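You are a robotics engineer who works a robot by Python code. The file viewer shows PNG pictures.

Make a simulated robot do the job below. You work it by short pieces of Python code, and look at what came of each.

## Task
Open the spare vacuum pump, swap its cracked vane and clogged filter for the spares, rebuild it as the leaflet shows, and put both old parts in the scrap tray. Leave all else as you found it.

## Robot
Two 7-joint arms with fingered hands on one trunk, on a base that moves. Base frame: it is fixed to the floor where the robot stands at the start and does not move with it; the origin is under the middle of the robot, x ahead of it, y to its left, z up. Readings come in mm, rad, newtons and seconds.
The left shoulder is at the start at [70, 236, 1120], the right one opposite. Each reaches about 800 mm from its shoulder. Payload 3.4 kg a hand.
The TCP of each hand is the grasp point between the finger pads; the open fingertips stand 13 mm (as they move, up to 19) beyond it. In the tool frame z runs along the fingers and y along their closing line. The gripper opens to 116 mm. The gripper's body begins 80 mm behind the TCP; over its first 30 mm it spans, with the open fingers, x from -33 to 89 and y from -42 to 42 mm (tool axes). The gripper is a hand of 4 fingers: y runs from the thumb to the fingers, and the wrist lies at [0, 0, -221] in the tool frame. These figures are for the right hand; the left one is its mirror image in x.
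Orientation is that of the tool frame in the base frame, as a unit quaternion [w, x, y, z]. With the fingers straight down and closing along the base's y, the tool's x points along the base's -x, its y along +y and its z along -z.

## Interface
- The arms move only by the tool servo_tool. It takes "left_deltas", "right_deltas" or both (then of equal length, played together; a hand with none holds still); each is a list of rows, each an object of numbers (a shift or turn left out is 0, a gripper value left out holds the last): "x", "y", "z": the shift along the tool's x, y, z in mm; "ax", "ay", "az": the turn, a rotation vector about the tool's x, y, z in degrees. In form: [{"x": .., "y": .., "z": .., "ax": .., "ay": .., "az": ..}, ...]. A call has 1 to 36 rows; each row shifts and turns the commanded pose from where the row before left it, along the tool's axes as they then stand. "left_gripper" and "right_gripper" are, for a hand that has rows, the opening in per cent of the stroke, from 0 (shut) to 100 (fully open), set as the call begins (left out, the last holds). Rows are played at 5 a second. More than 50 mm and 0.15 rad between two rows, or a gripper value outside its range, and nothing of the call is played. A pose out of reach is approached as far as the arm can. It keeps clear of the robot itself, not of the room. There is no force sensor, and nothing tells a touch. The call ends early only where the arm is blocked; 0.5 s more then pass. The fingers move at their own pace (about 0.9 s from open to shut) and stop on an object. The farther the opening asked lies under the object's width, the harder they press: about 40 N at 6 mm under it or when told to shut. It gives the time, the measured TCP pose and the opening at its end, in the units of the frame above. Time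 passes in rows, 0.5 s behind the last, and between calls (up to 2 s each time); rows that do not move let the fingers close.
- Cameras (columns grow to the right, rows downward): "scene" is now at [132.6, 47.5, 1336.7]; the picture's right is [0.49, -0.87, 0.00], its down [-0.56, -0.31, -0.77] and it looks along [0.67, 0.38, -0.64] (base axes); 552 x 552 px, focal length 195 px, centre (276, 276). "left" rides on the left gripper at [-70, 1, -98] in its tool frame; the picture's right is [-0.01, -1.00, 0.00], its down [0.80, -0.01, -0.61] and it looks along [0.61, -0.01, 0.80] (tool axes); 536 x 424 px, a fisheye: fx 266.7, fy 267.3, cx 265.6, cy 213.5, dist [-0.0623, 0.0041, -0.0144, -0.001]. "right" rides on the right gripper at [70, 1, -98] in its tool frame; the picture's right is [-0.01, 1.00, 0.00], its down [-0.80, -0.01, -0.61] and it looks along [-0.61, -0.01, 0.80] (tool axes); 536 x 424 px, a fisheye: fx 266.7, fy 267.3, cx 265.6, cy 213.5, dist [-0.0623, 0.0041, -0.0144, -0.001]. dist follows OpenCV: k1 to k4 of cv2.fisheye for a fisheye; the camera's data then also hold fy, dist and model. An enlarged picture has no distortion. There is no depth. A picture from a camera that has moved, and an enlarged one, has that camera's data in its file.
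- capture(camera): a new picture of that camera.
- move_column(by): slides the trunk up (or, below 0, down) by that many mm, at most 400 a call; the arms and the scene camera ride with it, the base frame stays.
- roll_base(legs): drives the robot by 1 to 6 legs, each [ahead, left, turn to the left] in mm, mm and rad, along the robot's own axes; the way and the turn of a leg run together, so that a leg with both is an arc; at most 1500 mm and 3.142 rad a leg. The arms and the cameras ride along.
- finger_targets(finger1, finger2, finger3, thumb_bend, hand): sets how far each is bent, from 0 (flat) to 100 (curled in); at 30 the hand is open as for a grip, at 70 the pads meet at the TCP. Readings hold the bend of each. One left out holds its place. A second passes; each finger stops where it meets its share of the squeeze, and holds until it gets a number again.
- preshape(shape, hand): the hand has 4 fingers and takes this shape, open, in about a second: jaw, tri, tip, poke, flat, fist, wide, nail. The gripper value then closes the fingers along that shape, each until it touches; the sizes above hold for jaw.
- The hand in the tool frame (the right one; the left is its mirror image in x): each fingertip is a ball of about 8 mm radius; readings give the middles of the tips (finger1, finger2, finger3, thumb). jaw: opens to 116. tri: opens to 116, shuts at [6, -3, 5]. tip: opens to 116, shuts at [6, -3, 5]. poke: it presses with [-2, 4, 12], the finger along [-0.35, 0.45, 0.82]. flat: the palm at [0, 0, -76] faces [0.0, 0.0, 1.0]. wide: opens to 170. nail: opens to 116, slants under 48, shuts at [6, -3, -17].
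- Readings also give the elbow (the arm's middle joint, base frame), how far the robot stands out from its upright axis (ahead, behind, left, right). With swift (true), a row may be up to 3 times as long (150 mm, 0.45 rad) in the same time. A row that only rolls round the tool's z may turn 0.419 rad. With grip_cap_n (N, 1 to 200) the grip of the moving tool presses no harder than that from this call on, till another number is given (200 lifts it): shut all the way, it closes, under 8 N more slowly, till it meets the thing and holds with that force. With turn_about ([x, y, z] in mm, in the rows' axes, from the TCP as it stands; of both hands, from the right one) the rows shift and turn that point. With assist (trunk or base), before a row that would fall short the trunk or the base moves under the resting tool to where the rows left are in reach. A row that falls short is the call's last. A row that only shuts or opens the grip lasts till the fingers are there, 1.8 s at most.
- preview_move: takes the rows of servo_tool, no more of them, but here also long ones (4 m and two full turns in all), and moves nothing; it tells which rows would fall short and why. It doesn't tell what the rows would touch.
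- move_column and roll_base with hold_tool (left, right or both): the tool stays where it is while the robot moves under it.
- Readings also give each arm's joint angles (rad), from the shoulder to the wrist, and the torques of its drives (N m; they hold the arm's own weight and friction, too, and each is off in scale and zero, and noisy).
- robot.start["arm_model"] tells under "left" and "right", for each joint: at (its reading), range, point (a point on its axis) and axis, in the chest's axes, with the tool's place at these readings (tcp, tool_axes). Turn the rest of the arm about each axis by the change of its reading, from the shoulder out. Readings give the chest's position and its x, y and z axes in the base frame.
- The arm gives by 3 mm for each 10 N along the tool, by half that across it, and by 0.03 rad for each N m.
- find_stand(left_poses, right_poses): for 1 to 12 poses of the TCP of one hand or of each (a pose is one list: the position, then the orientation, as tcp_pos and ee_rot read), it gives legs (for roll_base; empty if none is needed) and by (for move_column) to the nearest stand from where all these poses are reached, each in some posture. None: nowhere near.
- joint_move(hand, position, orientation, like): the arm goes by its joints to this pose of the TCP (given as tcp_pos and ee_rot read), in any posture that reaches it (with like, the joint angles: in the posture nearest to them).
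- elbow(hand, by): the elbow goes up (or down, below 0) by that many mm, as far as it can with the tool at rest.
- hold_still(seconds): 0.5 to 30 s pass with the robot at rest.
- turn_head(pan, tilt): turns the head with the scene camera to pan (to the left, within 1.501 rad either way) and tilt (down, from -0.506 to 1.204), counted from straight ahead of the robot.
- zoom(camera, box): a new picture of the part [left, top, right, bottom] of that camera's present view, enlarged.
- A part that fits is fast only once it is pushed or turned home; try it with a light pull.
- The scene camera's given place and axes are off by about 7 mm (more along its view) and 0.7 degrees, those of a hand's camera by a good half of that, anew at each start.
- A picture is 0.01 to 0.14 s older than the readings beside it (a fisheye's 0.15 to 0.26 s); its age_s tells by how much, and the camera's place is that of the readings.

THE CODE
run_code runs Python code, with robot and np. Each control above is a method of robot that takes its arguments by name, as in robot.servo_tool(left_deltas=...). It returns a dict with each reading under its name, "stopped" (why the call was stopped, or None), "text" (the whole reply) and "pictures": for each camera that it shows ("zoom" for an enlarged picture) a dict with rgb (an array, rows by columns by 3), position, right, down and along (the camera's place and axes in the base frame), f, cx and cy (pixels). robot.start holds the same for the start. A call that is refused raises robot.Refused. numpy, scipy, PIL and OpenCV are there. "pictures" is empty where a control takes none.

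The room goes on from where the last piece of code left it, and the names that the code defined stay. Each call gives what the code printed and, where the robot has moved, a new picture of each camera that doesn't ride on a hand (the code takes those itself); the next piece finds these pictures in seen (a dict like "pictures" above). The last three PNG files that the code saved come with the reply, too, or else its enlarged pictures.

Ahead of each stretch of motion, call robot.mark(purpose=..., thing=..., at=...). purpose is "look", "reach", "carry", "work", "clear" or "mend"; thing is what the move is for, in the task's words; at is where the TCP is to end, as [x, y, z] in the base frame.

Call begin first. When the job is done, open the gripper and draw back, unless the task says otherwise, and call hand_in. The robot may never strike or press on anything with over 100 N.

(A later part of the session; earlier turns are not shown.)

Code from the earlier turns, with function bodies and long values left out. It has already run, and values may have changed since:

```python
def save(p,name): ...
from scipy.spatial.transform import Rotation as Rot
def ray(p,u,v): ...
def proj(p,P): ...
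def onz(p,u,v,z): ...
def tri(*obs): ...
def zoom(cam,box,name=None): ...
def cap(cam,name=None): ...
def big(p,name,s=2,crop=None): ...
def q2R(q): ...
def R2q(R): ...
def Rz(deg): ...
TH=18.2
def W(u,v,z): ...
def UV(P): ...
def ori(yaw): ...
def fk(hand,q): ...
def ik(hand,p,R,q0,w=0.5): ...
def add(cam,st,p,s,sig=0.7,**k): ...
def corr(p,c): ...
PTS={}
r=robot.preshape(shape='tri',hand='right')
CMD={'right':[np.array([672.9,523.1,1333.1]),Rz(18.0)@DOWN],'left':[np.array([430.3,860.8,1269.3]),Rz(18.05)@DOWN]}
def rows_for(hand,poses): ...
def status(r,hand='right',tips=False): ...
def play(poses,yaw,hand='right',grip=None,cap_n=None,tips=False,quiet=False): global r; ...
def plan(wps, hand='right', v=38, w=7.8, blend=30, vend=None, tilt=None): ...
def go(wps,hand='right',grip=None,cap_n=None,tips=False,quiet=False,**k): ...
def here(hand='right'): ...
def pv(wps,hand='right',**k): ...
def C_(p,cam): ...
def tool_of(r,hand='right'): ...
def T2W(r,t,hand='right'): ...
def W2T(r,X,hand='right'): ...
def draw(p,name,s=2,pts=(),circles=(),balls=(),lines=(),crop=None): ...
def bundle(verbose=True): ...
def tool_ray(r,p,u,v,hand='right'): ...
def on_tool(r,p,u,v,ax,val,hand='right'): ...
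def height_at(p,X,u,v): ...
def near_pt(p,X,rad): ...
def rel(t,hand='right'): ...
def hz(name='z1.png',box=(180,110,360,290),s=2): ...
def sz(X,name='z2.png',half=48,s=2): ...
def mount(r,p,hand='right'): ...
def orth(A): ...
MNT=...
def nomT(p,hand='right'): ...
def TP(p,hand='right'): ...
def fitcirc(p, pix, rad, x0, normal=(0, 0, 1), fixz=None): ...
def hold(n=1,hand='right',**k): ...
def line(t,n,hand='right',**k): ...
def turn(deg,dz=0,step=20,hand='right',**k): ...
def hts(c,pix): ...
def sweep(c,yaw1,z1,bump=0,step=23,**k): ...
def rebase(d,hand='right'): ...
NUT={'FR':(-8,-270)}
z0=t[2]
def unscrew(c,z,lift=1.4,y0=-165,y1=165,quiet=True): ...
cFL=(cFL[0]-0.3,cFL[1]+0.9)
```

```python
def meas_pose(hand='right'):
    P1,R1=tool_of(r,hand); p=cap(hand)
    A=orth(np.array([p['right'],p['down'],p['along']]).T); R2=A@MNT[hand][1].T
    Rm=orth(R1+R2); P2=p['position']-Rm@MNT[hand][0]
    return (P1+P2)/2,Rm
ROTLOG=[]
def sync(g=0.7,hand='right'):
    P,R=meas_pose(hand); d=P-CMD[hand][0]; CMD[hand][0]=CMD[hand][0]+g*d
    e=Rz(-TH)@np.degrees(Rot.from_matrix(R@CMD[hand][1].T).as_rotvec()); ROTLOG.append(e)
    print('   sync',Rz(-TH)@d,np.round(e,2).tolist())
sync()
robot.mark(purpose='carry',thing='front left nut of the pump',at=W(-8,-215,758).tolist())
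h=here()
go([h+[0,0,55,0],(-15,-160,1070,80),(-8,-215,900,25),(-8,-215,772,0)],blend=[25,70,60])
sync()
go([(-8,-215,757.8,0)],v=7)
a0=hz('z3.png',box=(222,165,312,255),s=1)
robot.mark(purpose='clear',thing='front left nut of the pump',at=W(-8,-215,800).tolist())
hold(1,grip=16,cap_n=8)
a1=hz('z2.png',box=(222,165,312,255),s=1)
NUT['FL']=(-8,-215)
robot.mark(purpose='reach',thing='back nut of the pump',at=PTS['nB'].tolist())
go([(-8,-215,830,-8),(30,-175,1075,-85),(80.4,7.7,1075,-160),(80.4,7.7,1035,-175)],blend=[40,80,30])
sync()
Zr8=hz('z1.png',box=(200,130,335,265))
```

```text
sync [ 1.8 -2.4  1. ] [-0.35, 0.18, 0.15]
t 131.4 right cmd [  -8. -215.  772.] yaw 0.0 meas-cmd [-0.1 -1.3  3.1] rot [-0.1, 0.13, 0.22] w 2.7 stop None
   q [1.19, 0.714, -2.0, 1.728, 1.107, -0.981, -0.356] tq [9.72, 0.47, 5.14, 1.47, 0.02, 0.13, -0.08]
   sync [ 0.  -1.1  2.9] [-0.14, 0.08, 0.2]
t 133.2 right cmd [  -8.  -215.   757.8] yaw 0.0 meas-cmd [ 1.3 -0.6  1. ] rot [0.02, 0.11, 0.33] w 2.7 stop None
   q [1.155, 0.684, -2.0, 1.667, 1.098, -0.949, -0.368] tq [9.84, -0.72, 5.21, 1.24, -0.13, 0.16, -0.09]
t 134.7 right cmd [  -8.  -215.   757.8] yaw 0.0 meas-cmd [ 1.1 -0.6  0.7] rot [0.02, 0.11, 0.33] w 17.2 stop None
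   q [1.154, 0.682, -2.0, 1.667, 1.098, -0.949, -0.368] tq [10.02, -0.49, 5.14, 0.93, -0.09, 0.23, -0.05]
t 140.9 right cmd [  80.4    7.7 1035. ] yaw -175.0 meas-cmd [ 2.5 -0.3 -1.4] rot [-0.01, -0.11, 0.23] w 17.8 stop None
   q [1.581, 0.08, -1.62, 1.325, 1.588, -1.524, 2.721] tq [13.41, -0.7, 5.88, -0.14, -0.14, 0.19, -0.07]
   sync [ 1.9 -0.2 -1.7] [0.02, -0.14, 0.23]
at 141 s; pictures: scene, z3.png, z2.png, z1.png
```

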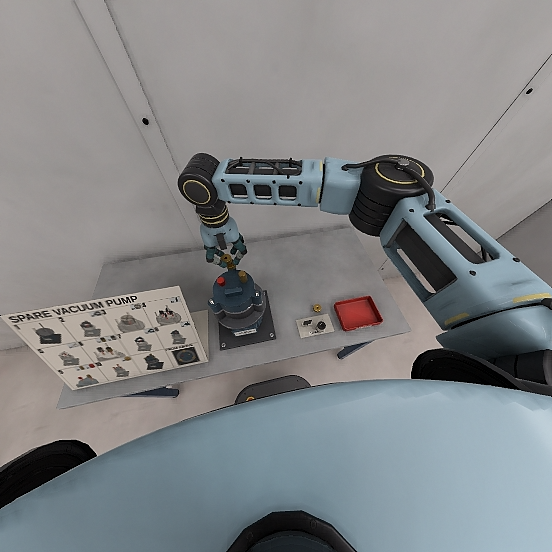

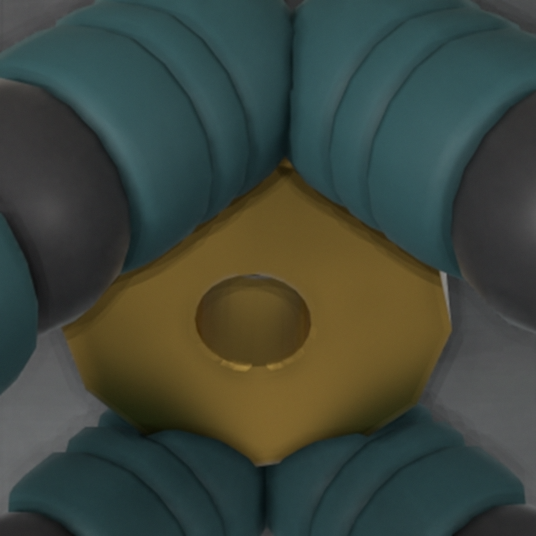

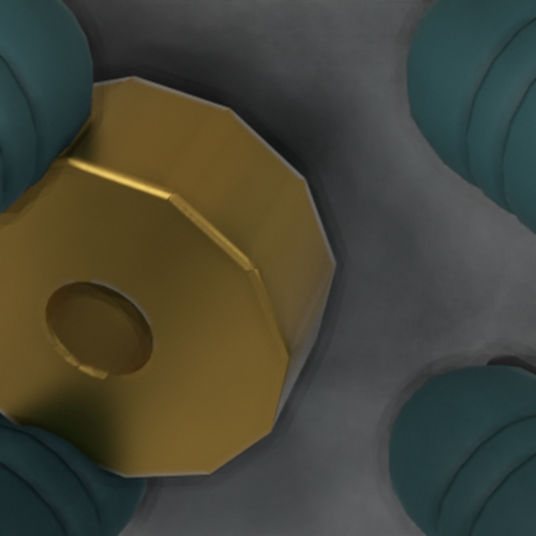

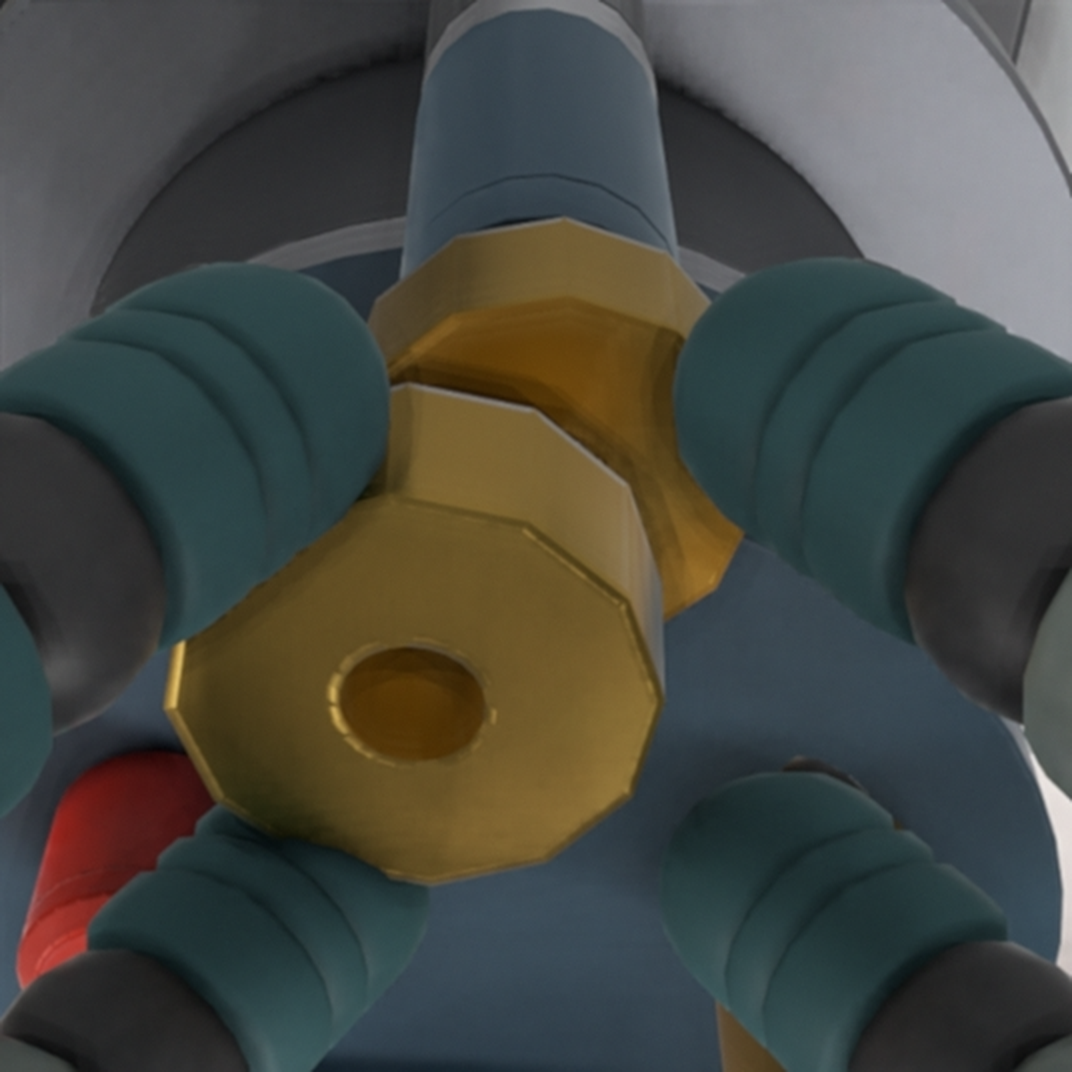

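```python
robot.mark(purpose='mend',thing='front left nut of the pump',at=W(-8,-215,758).tolist())
hold(1,grip=3,cap_n=6,tips=True)
a1=hz('z1.png',box=(200,130,335,265))
b=sz(PTS['nB'],'z2.png',half=30)
```

```text
t 141.6 right cmd [  81.7    7.5 1033.8] yaw -175.0 meas-cmd [ 1.2 -0.4 -0.1] rot [-0.01, -0.11, 0.23] w 9.7 stop None
   q [1.581, 0.08, -1.62, 1.325, 1.588, -1.524, 2.721] tq [13.28, -0.88, 5.96, -0.46, -0.1, 0.15, -0.09]
   tips [[19.4, 8.0, 2.7], [-19.1, 6.1, 2.2], [-18.7, -7.7, 3.4], [18.6, -10.9, 3.1]] [70.0, 71.0, 70.0, 66.0]
at 142 s; pictures: scene, z1.png, z2.png
```

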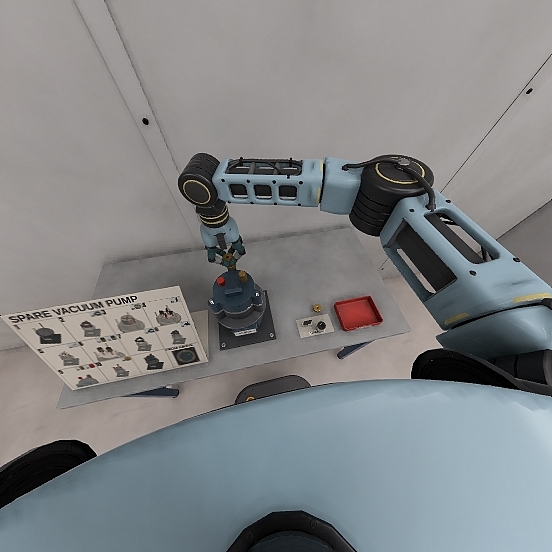

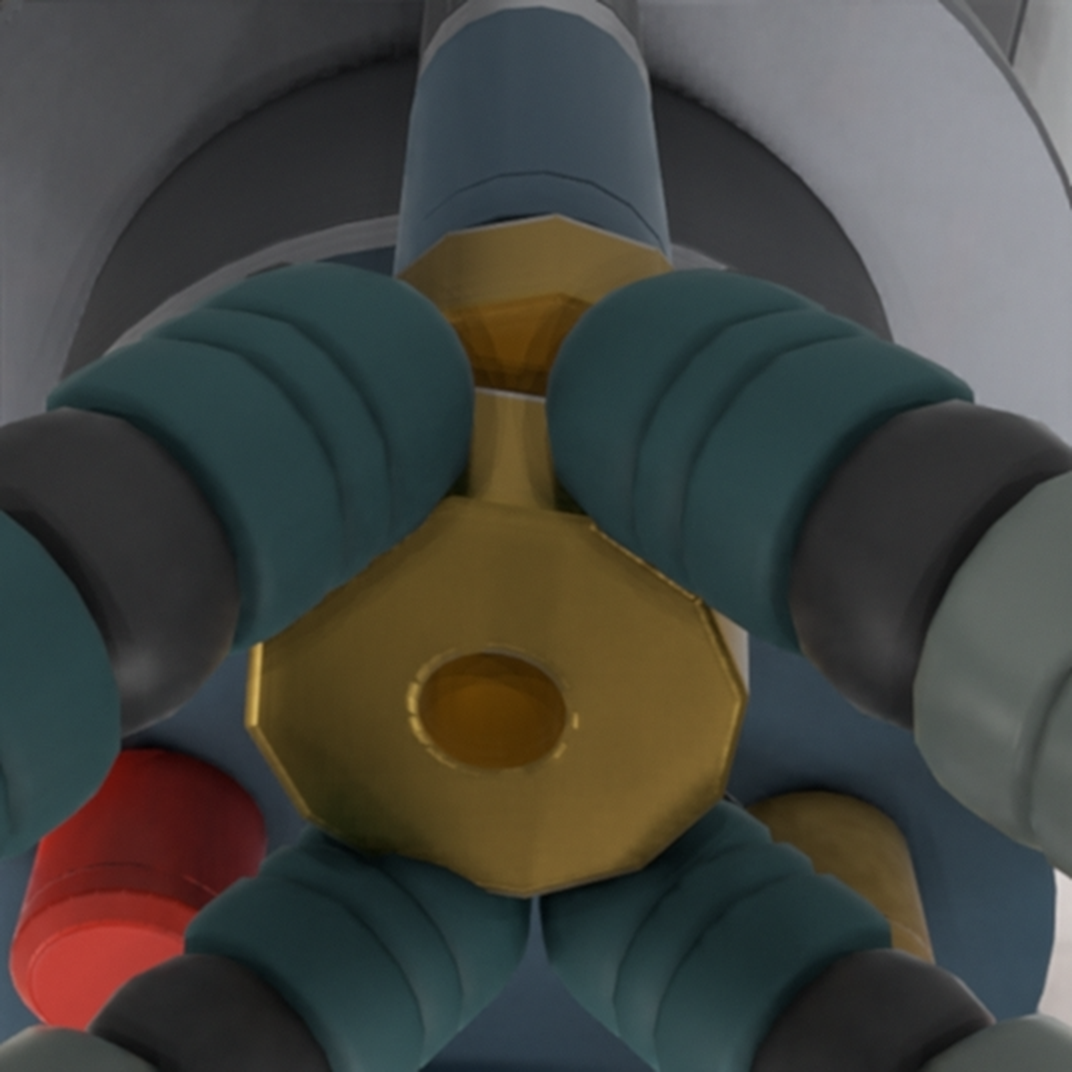

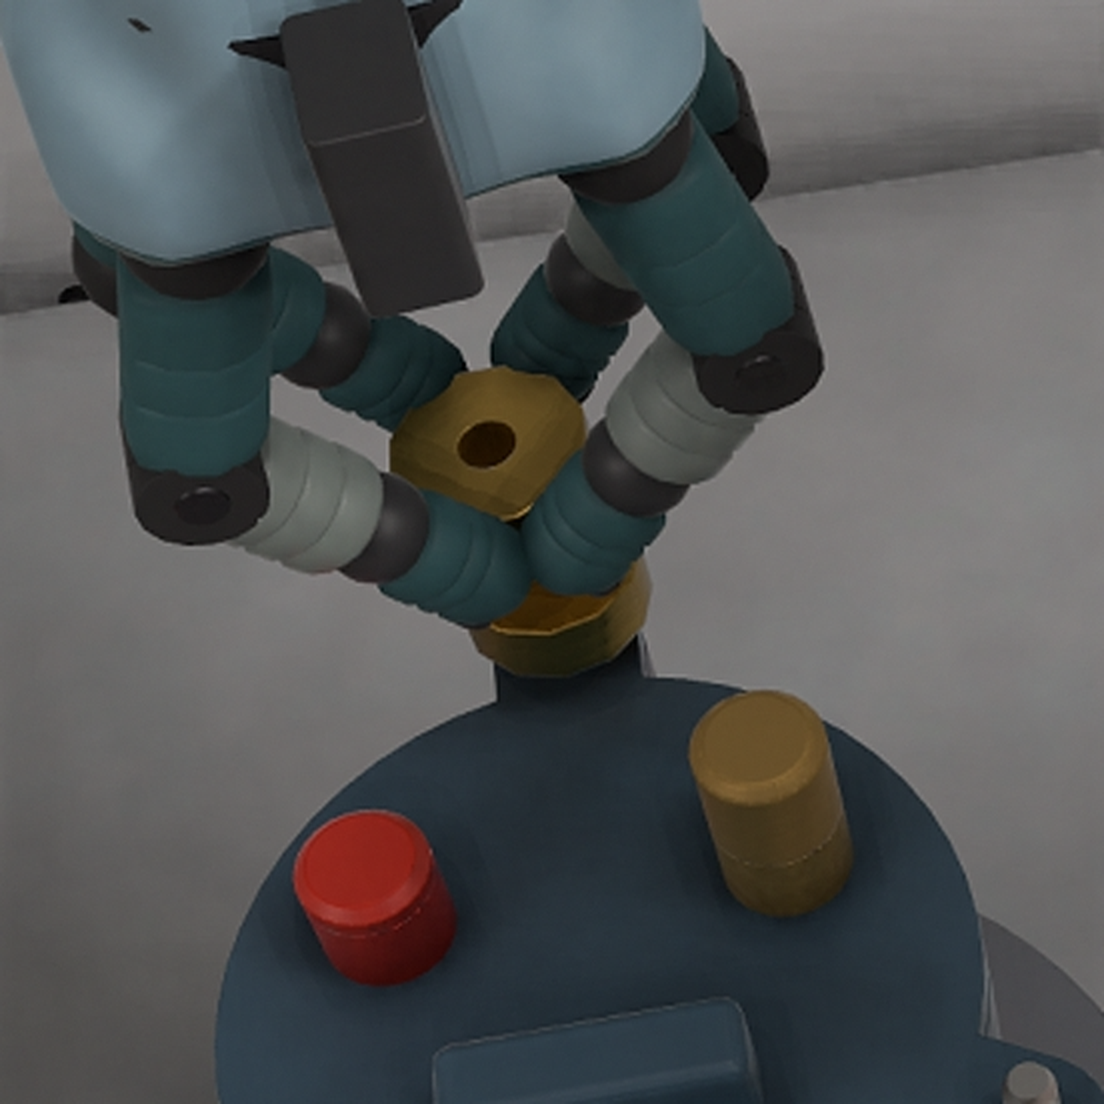

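```python
h=here()
go([h+[0,0,40,0],(30,-175,1070,-120),(-8,-215,900,-75),(-8,-215,772,-60)],blend=[20,70,60])
sync()
a0=hz('z3.png',box=(200,130,335,265),s=1)
go([(-8,-215,757.5,-60)],v=7)
a0=hz('z2.png',box=(200,130,335,265),s=1)
r=robot.finger_targets(hand='right',finger2=62,thumb_bend=62); status(r,tips=True)
a1=hz('z1.png',box=(200,130,335,265))
```

```text
t 146.1 right cmd [  -8. -215.  772.] yaw -60.0 meas-cmd [-4.6 -2.4  1.7] rot [-0.18, 0.14, -0.04] w 9.4 stop None
   q [1.154, 0.726, -1.965, 1.733, 1.077, -0.998, 0.695] tq [9.72, 0.15, 5.54, 1.36, -0.08, 0.1, -0.02]
   sync [-4.5 -2.6  1.9] [-0.2, 0.1, -0.02]
t 147.5 right cmd [  -8.  -215.   757.5] yaw -60.0 meas-cmd [ 0.5 -0.   0.8] rot [-0.27, 0.22, -0.04] w 8.5 stop None
   q [1.122, 0.682, -1.962, 1.655, 1.084, -0.972, 0.672] tq [10.15, 0.28, 5.33, 1.54, -0.11, 0.22, -0.14]
t 148.3 right cmd [  -8.  -215.   757.5] yaw -60.0 meas-cmd [ 0.9 -0.   0.7] rot [-0.27, 0.22, -0.04] w 9.8 stop None
   q [1.122, 0.682, -1.962, 1.655, 1.082, -0.972, 0.674] tq [9.77, 0.63, 4.56, 1.86, 0.07, 0.13, -0.1]
   tips [[19.4, 8.0, 2.7], [-18.8, 9.6, 3.1], [-18.7, -7.7, 3.4], [19.1, -17.4, 3.2]] [70.0, 70.0, 71.0, 62.0]
at 148 s; pictures: scene, z3.png, z2.png, z1.png
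```

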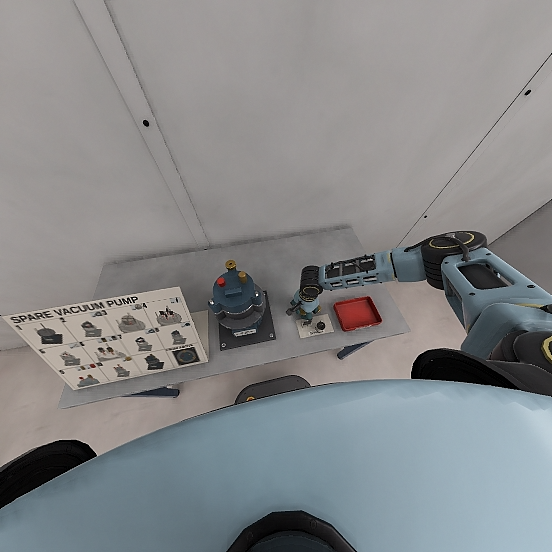

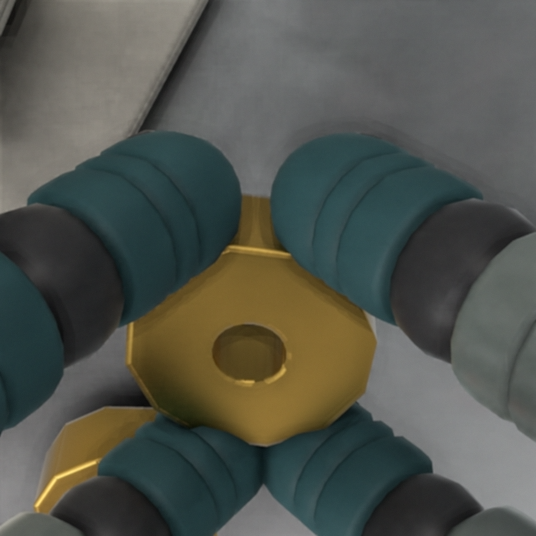

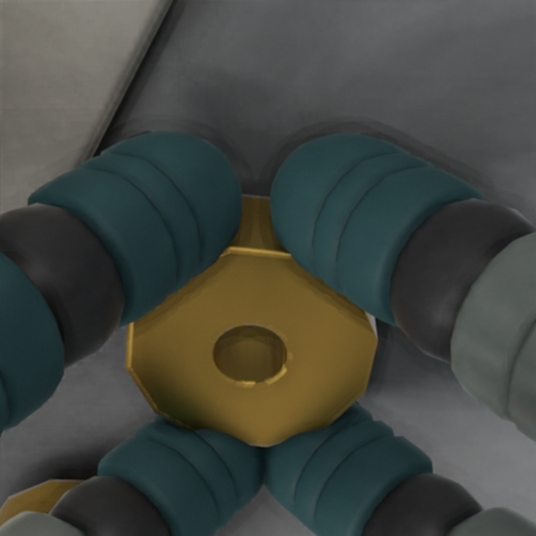

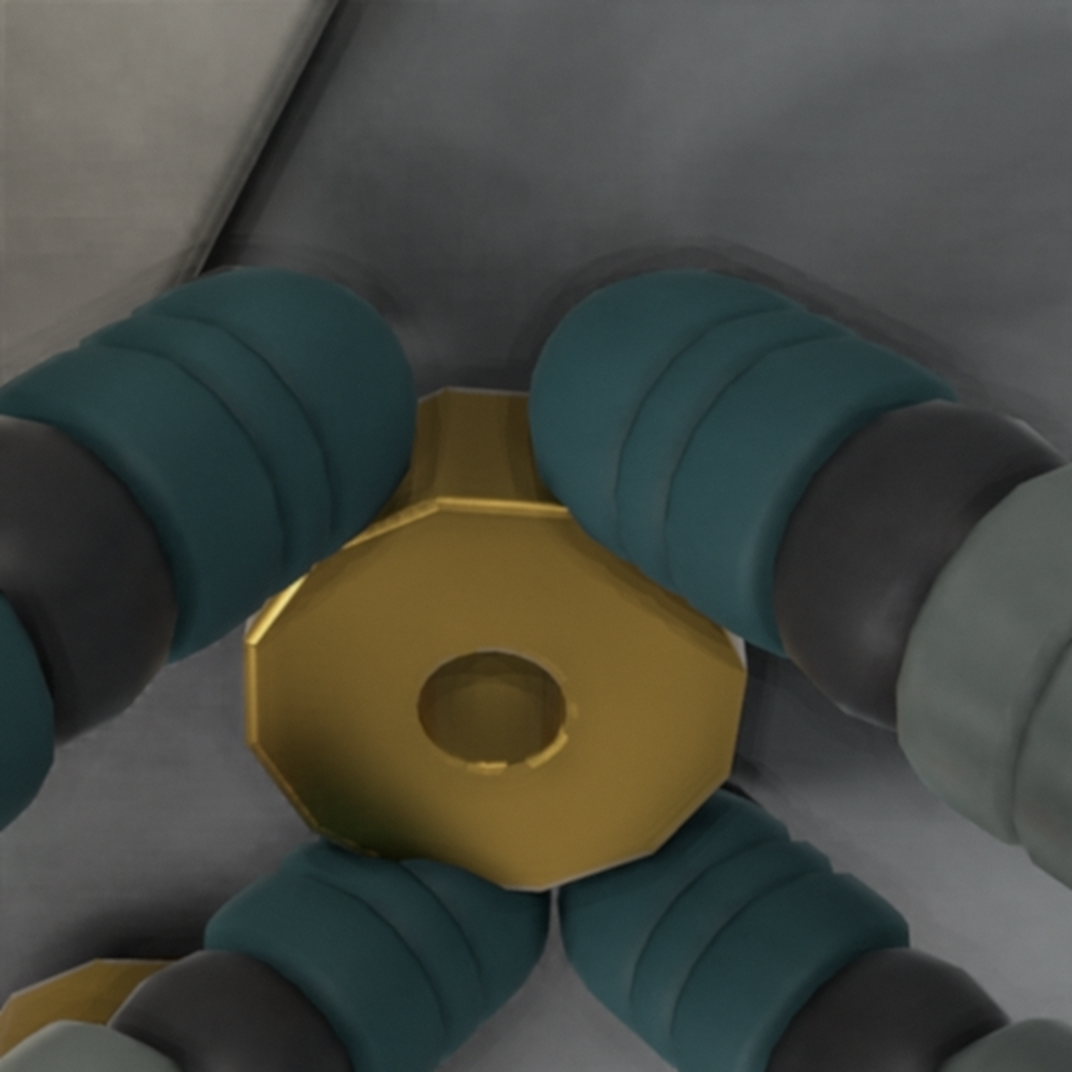

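```python
r=robot.finger_targets(hand='right',finger2=62); status(r,tips=True)
a1=hz('z2.png',box=(200,130,335,265),s=1)
hold(1,grip=22,cap_n=8,tips=True)
a1=hz('z1.png',box=(200,130,335,265))
```

```text
t 149.2 right cmd [  -8.  -215.   757.5] yaw -60.0 meas-cmd [ 2.5 -0.2 -0.3] rot [-0.27, 0.22, -0.04] w 9.3 stop None
   q [1.122, 0.684, -1.96, 1.656, 1.086, -0.972, 0.672] tq [9.07, 0.28, 3.78, 1.33, 0.13, 0.07, -0.08]
   tips [[19.0, 7.7, 4.1], [-18.7, 18.1, 4.1], [-18.7, -7.7, 3.4], [19.5, -15.8, 3.7]] [70.0, 63.0, 70.0, 63.0]
t 150.7 right cmd [  -8.  -215.   757.5] yaw -60.0 meas-cmd [3.  0.1 0.8] rot [-0.02, 0.16, -0.14] w 22.7 stop None
   q [1.122, 0.682, -1.958, 1.653, 1.084, -0.97, 0.674] tq [6.81, 1.01, 2.01, 2.05, 0.6, -0.49, -0.21]
   tips [[19.3, 13.7, 3.9], [-19.6, 20.0, 4.0], [-18.9, -14.3, 3.8], [19.8, -17.9, 3.7]] [66.0, 62.0, 66.0, 61.0]
at 151 s; pictures: scene, z2.png, z1.png
```

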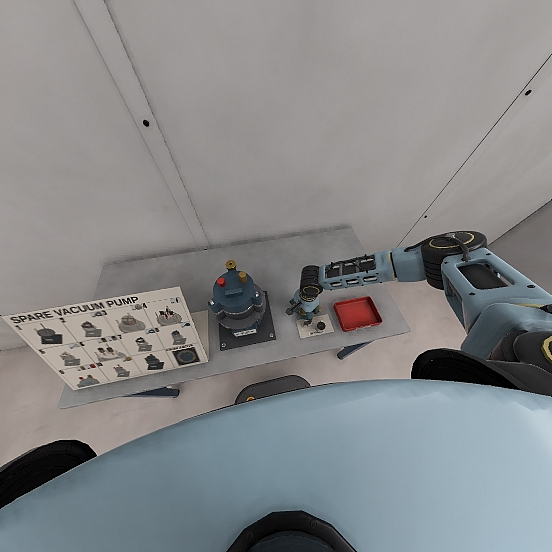

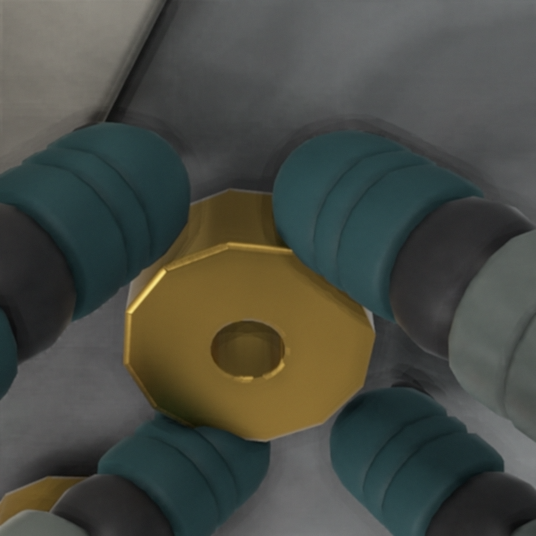

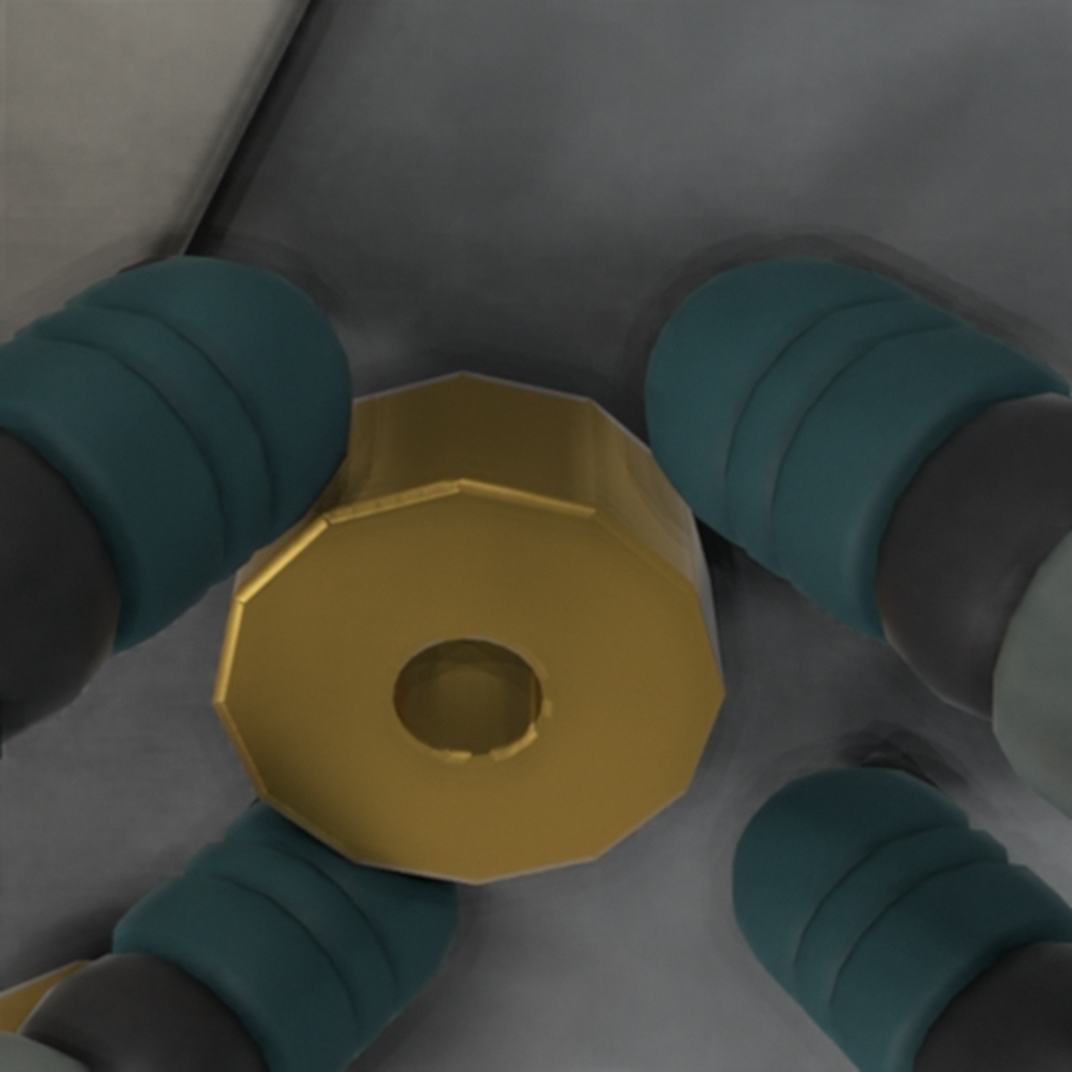

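```python
b=sz(W(-50,-225,780),'z2.png',half=24)
p=cap('right'); big(p,'z1.png',2)
a=zoom('right',[40,60,260,280]); big(a,'z3.png',2)
```

```text
at 151 s; pictures: z2.png, z1.png, z3.png
```

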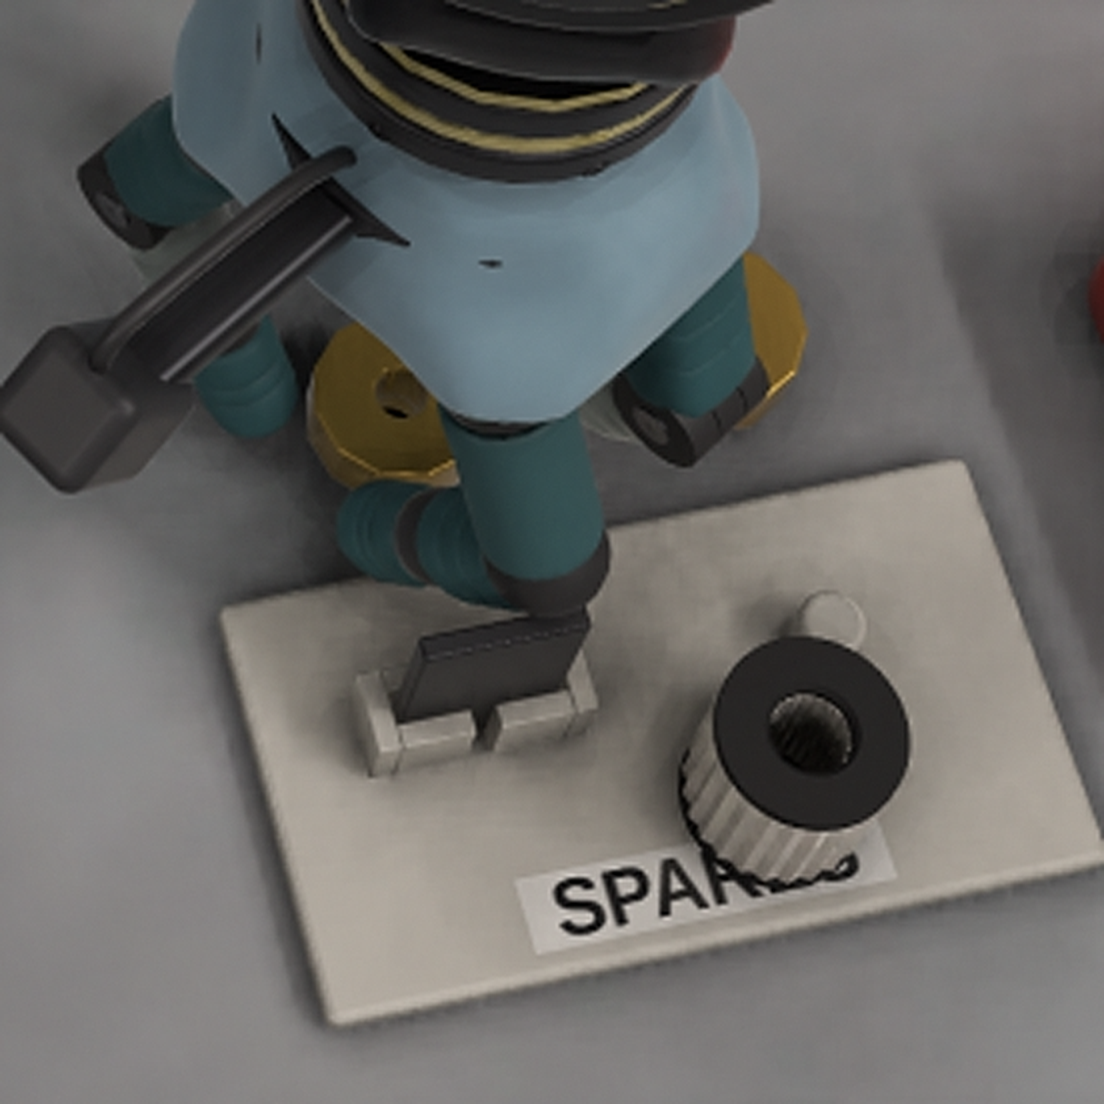

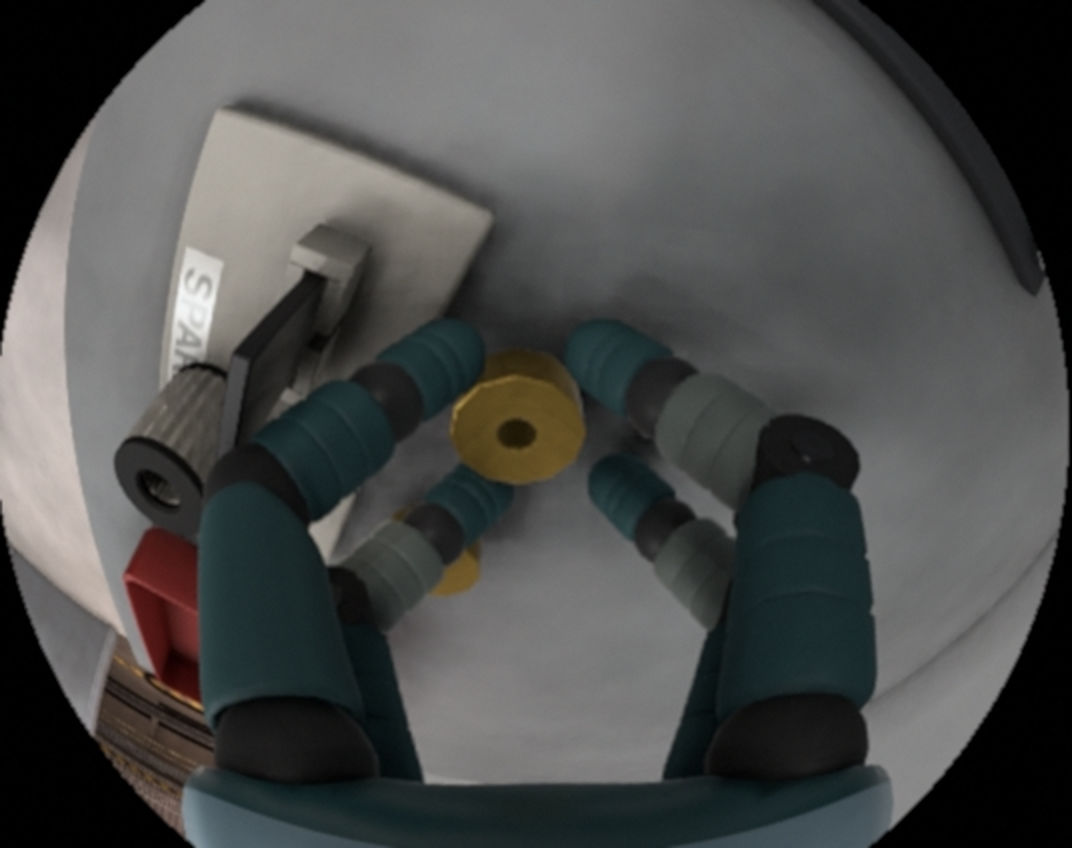

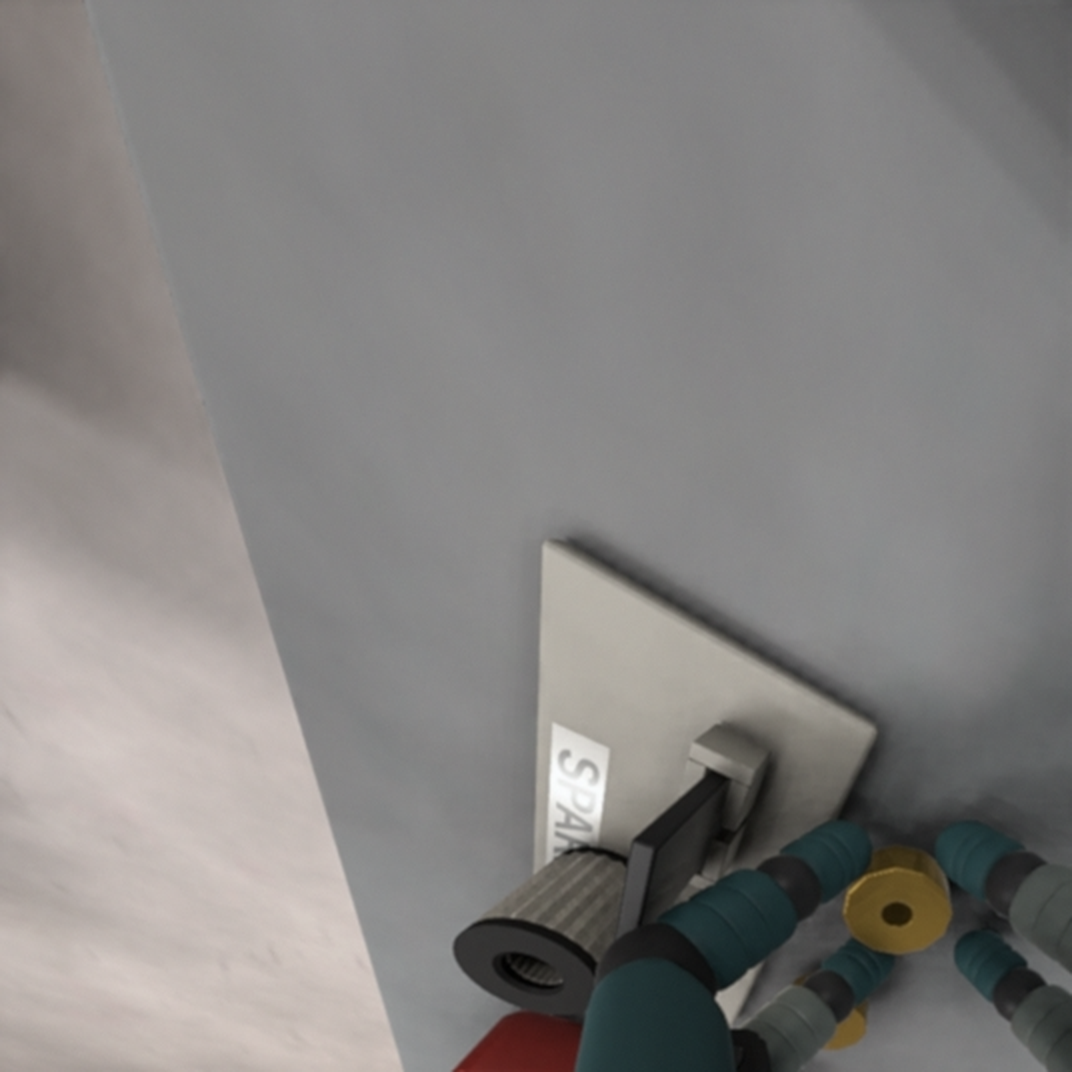

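```python
h=here()
go([h+[0.5,0,24,0]],v=8,tips=True)
b=sz(W(-50,-225,780),'z2.png',half=24)
a1=hz('z1.png',box=(120,60,360,300))
```

```text
t 152.9 right cmd [  -7.5 -215.   781.5] yaw -60.0 meas-cmd [ 4.6  1.  -3. ] rot [-0.18, 0.14, -0.04] w 26.0 stop None
   q [1.159, 0.719, -1.943, 1.721, 1.101, -1.019, 0.674] tq [10.04, -0.33, 5.2, 0.9, -0.08, 0.12, -0.07]
   tips [[19.2, 20.4, 4.4], [-19.6, 20.0, 4.0], [-19.3, -21.8, 5.6], [18.7, -21.4, 5.3]] [62.0, 62.0, 61.0, 61.0]
at 153 s; pictures: scene, z2.png, z1.png
```

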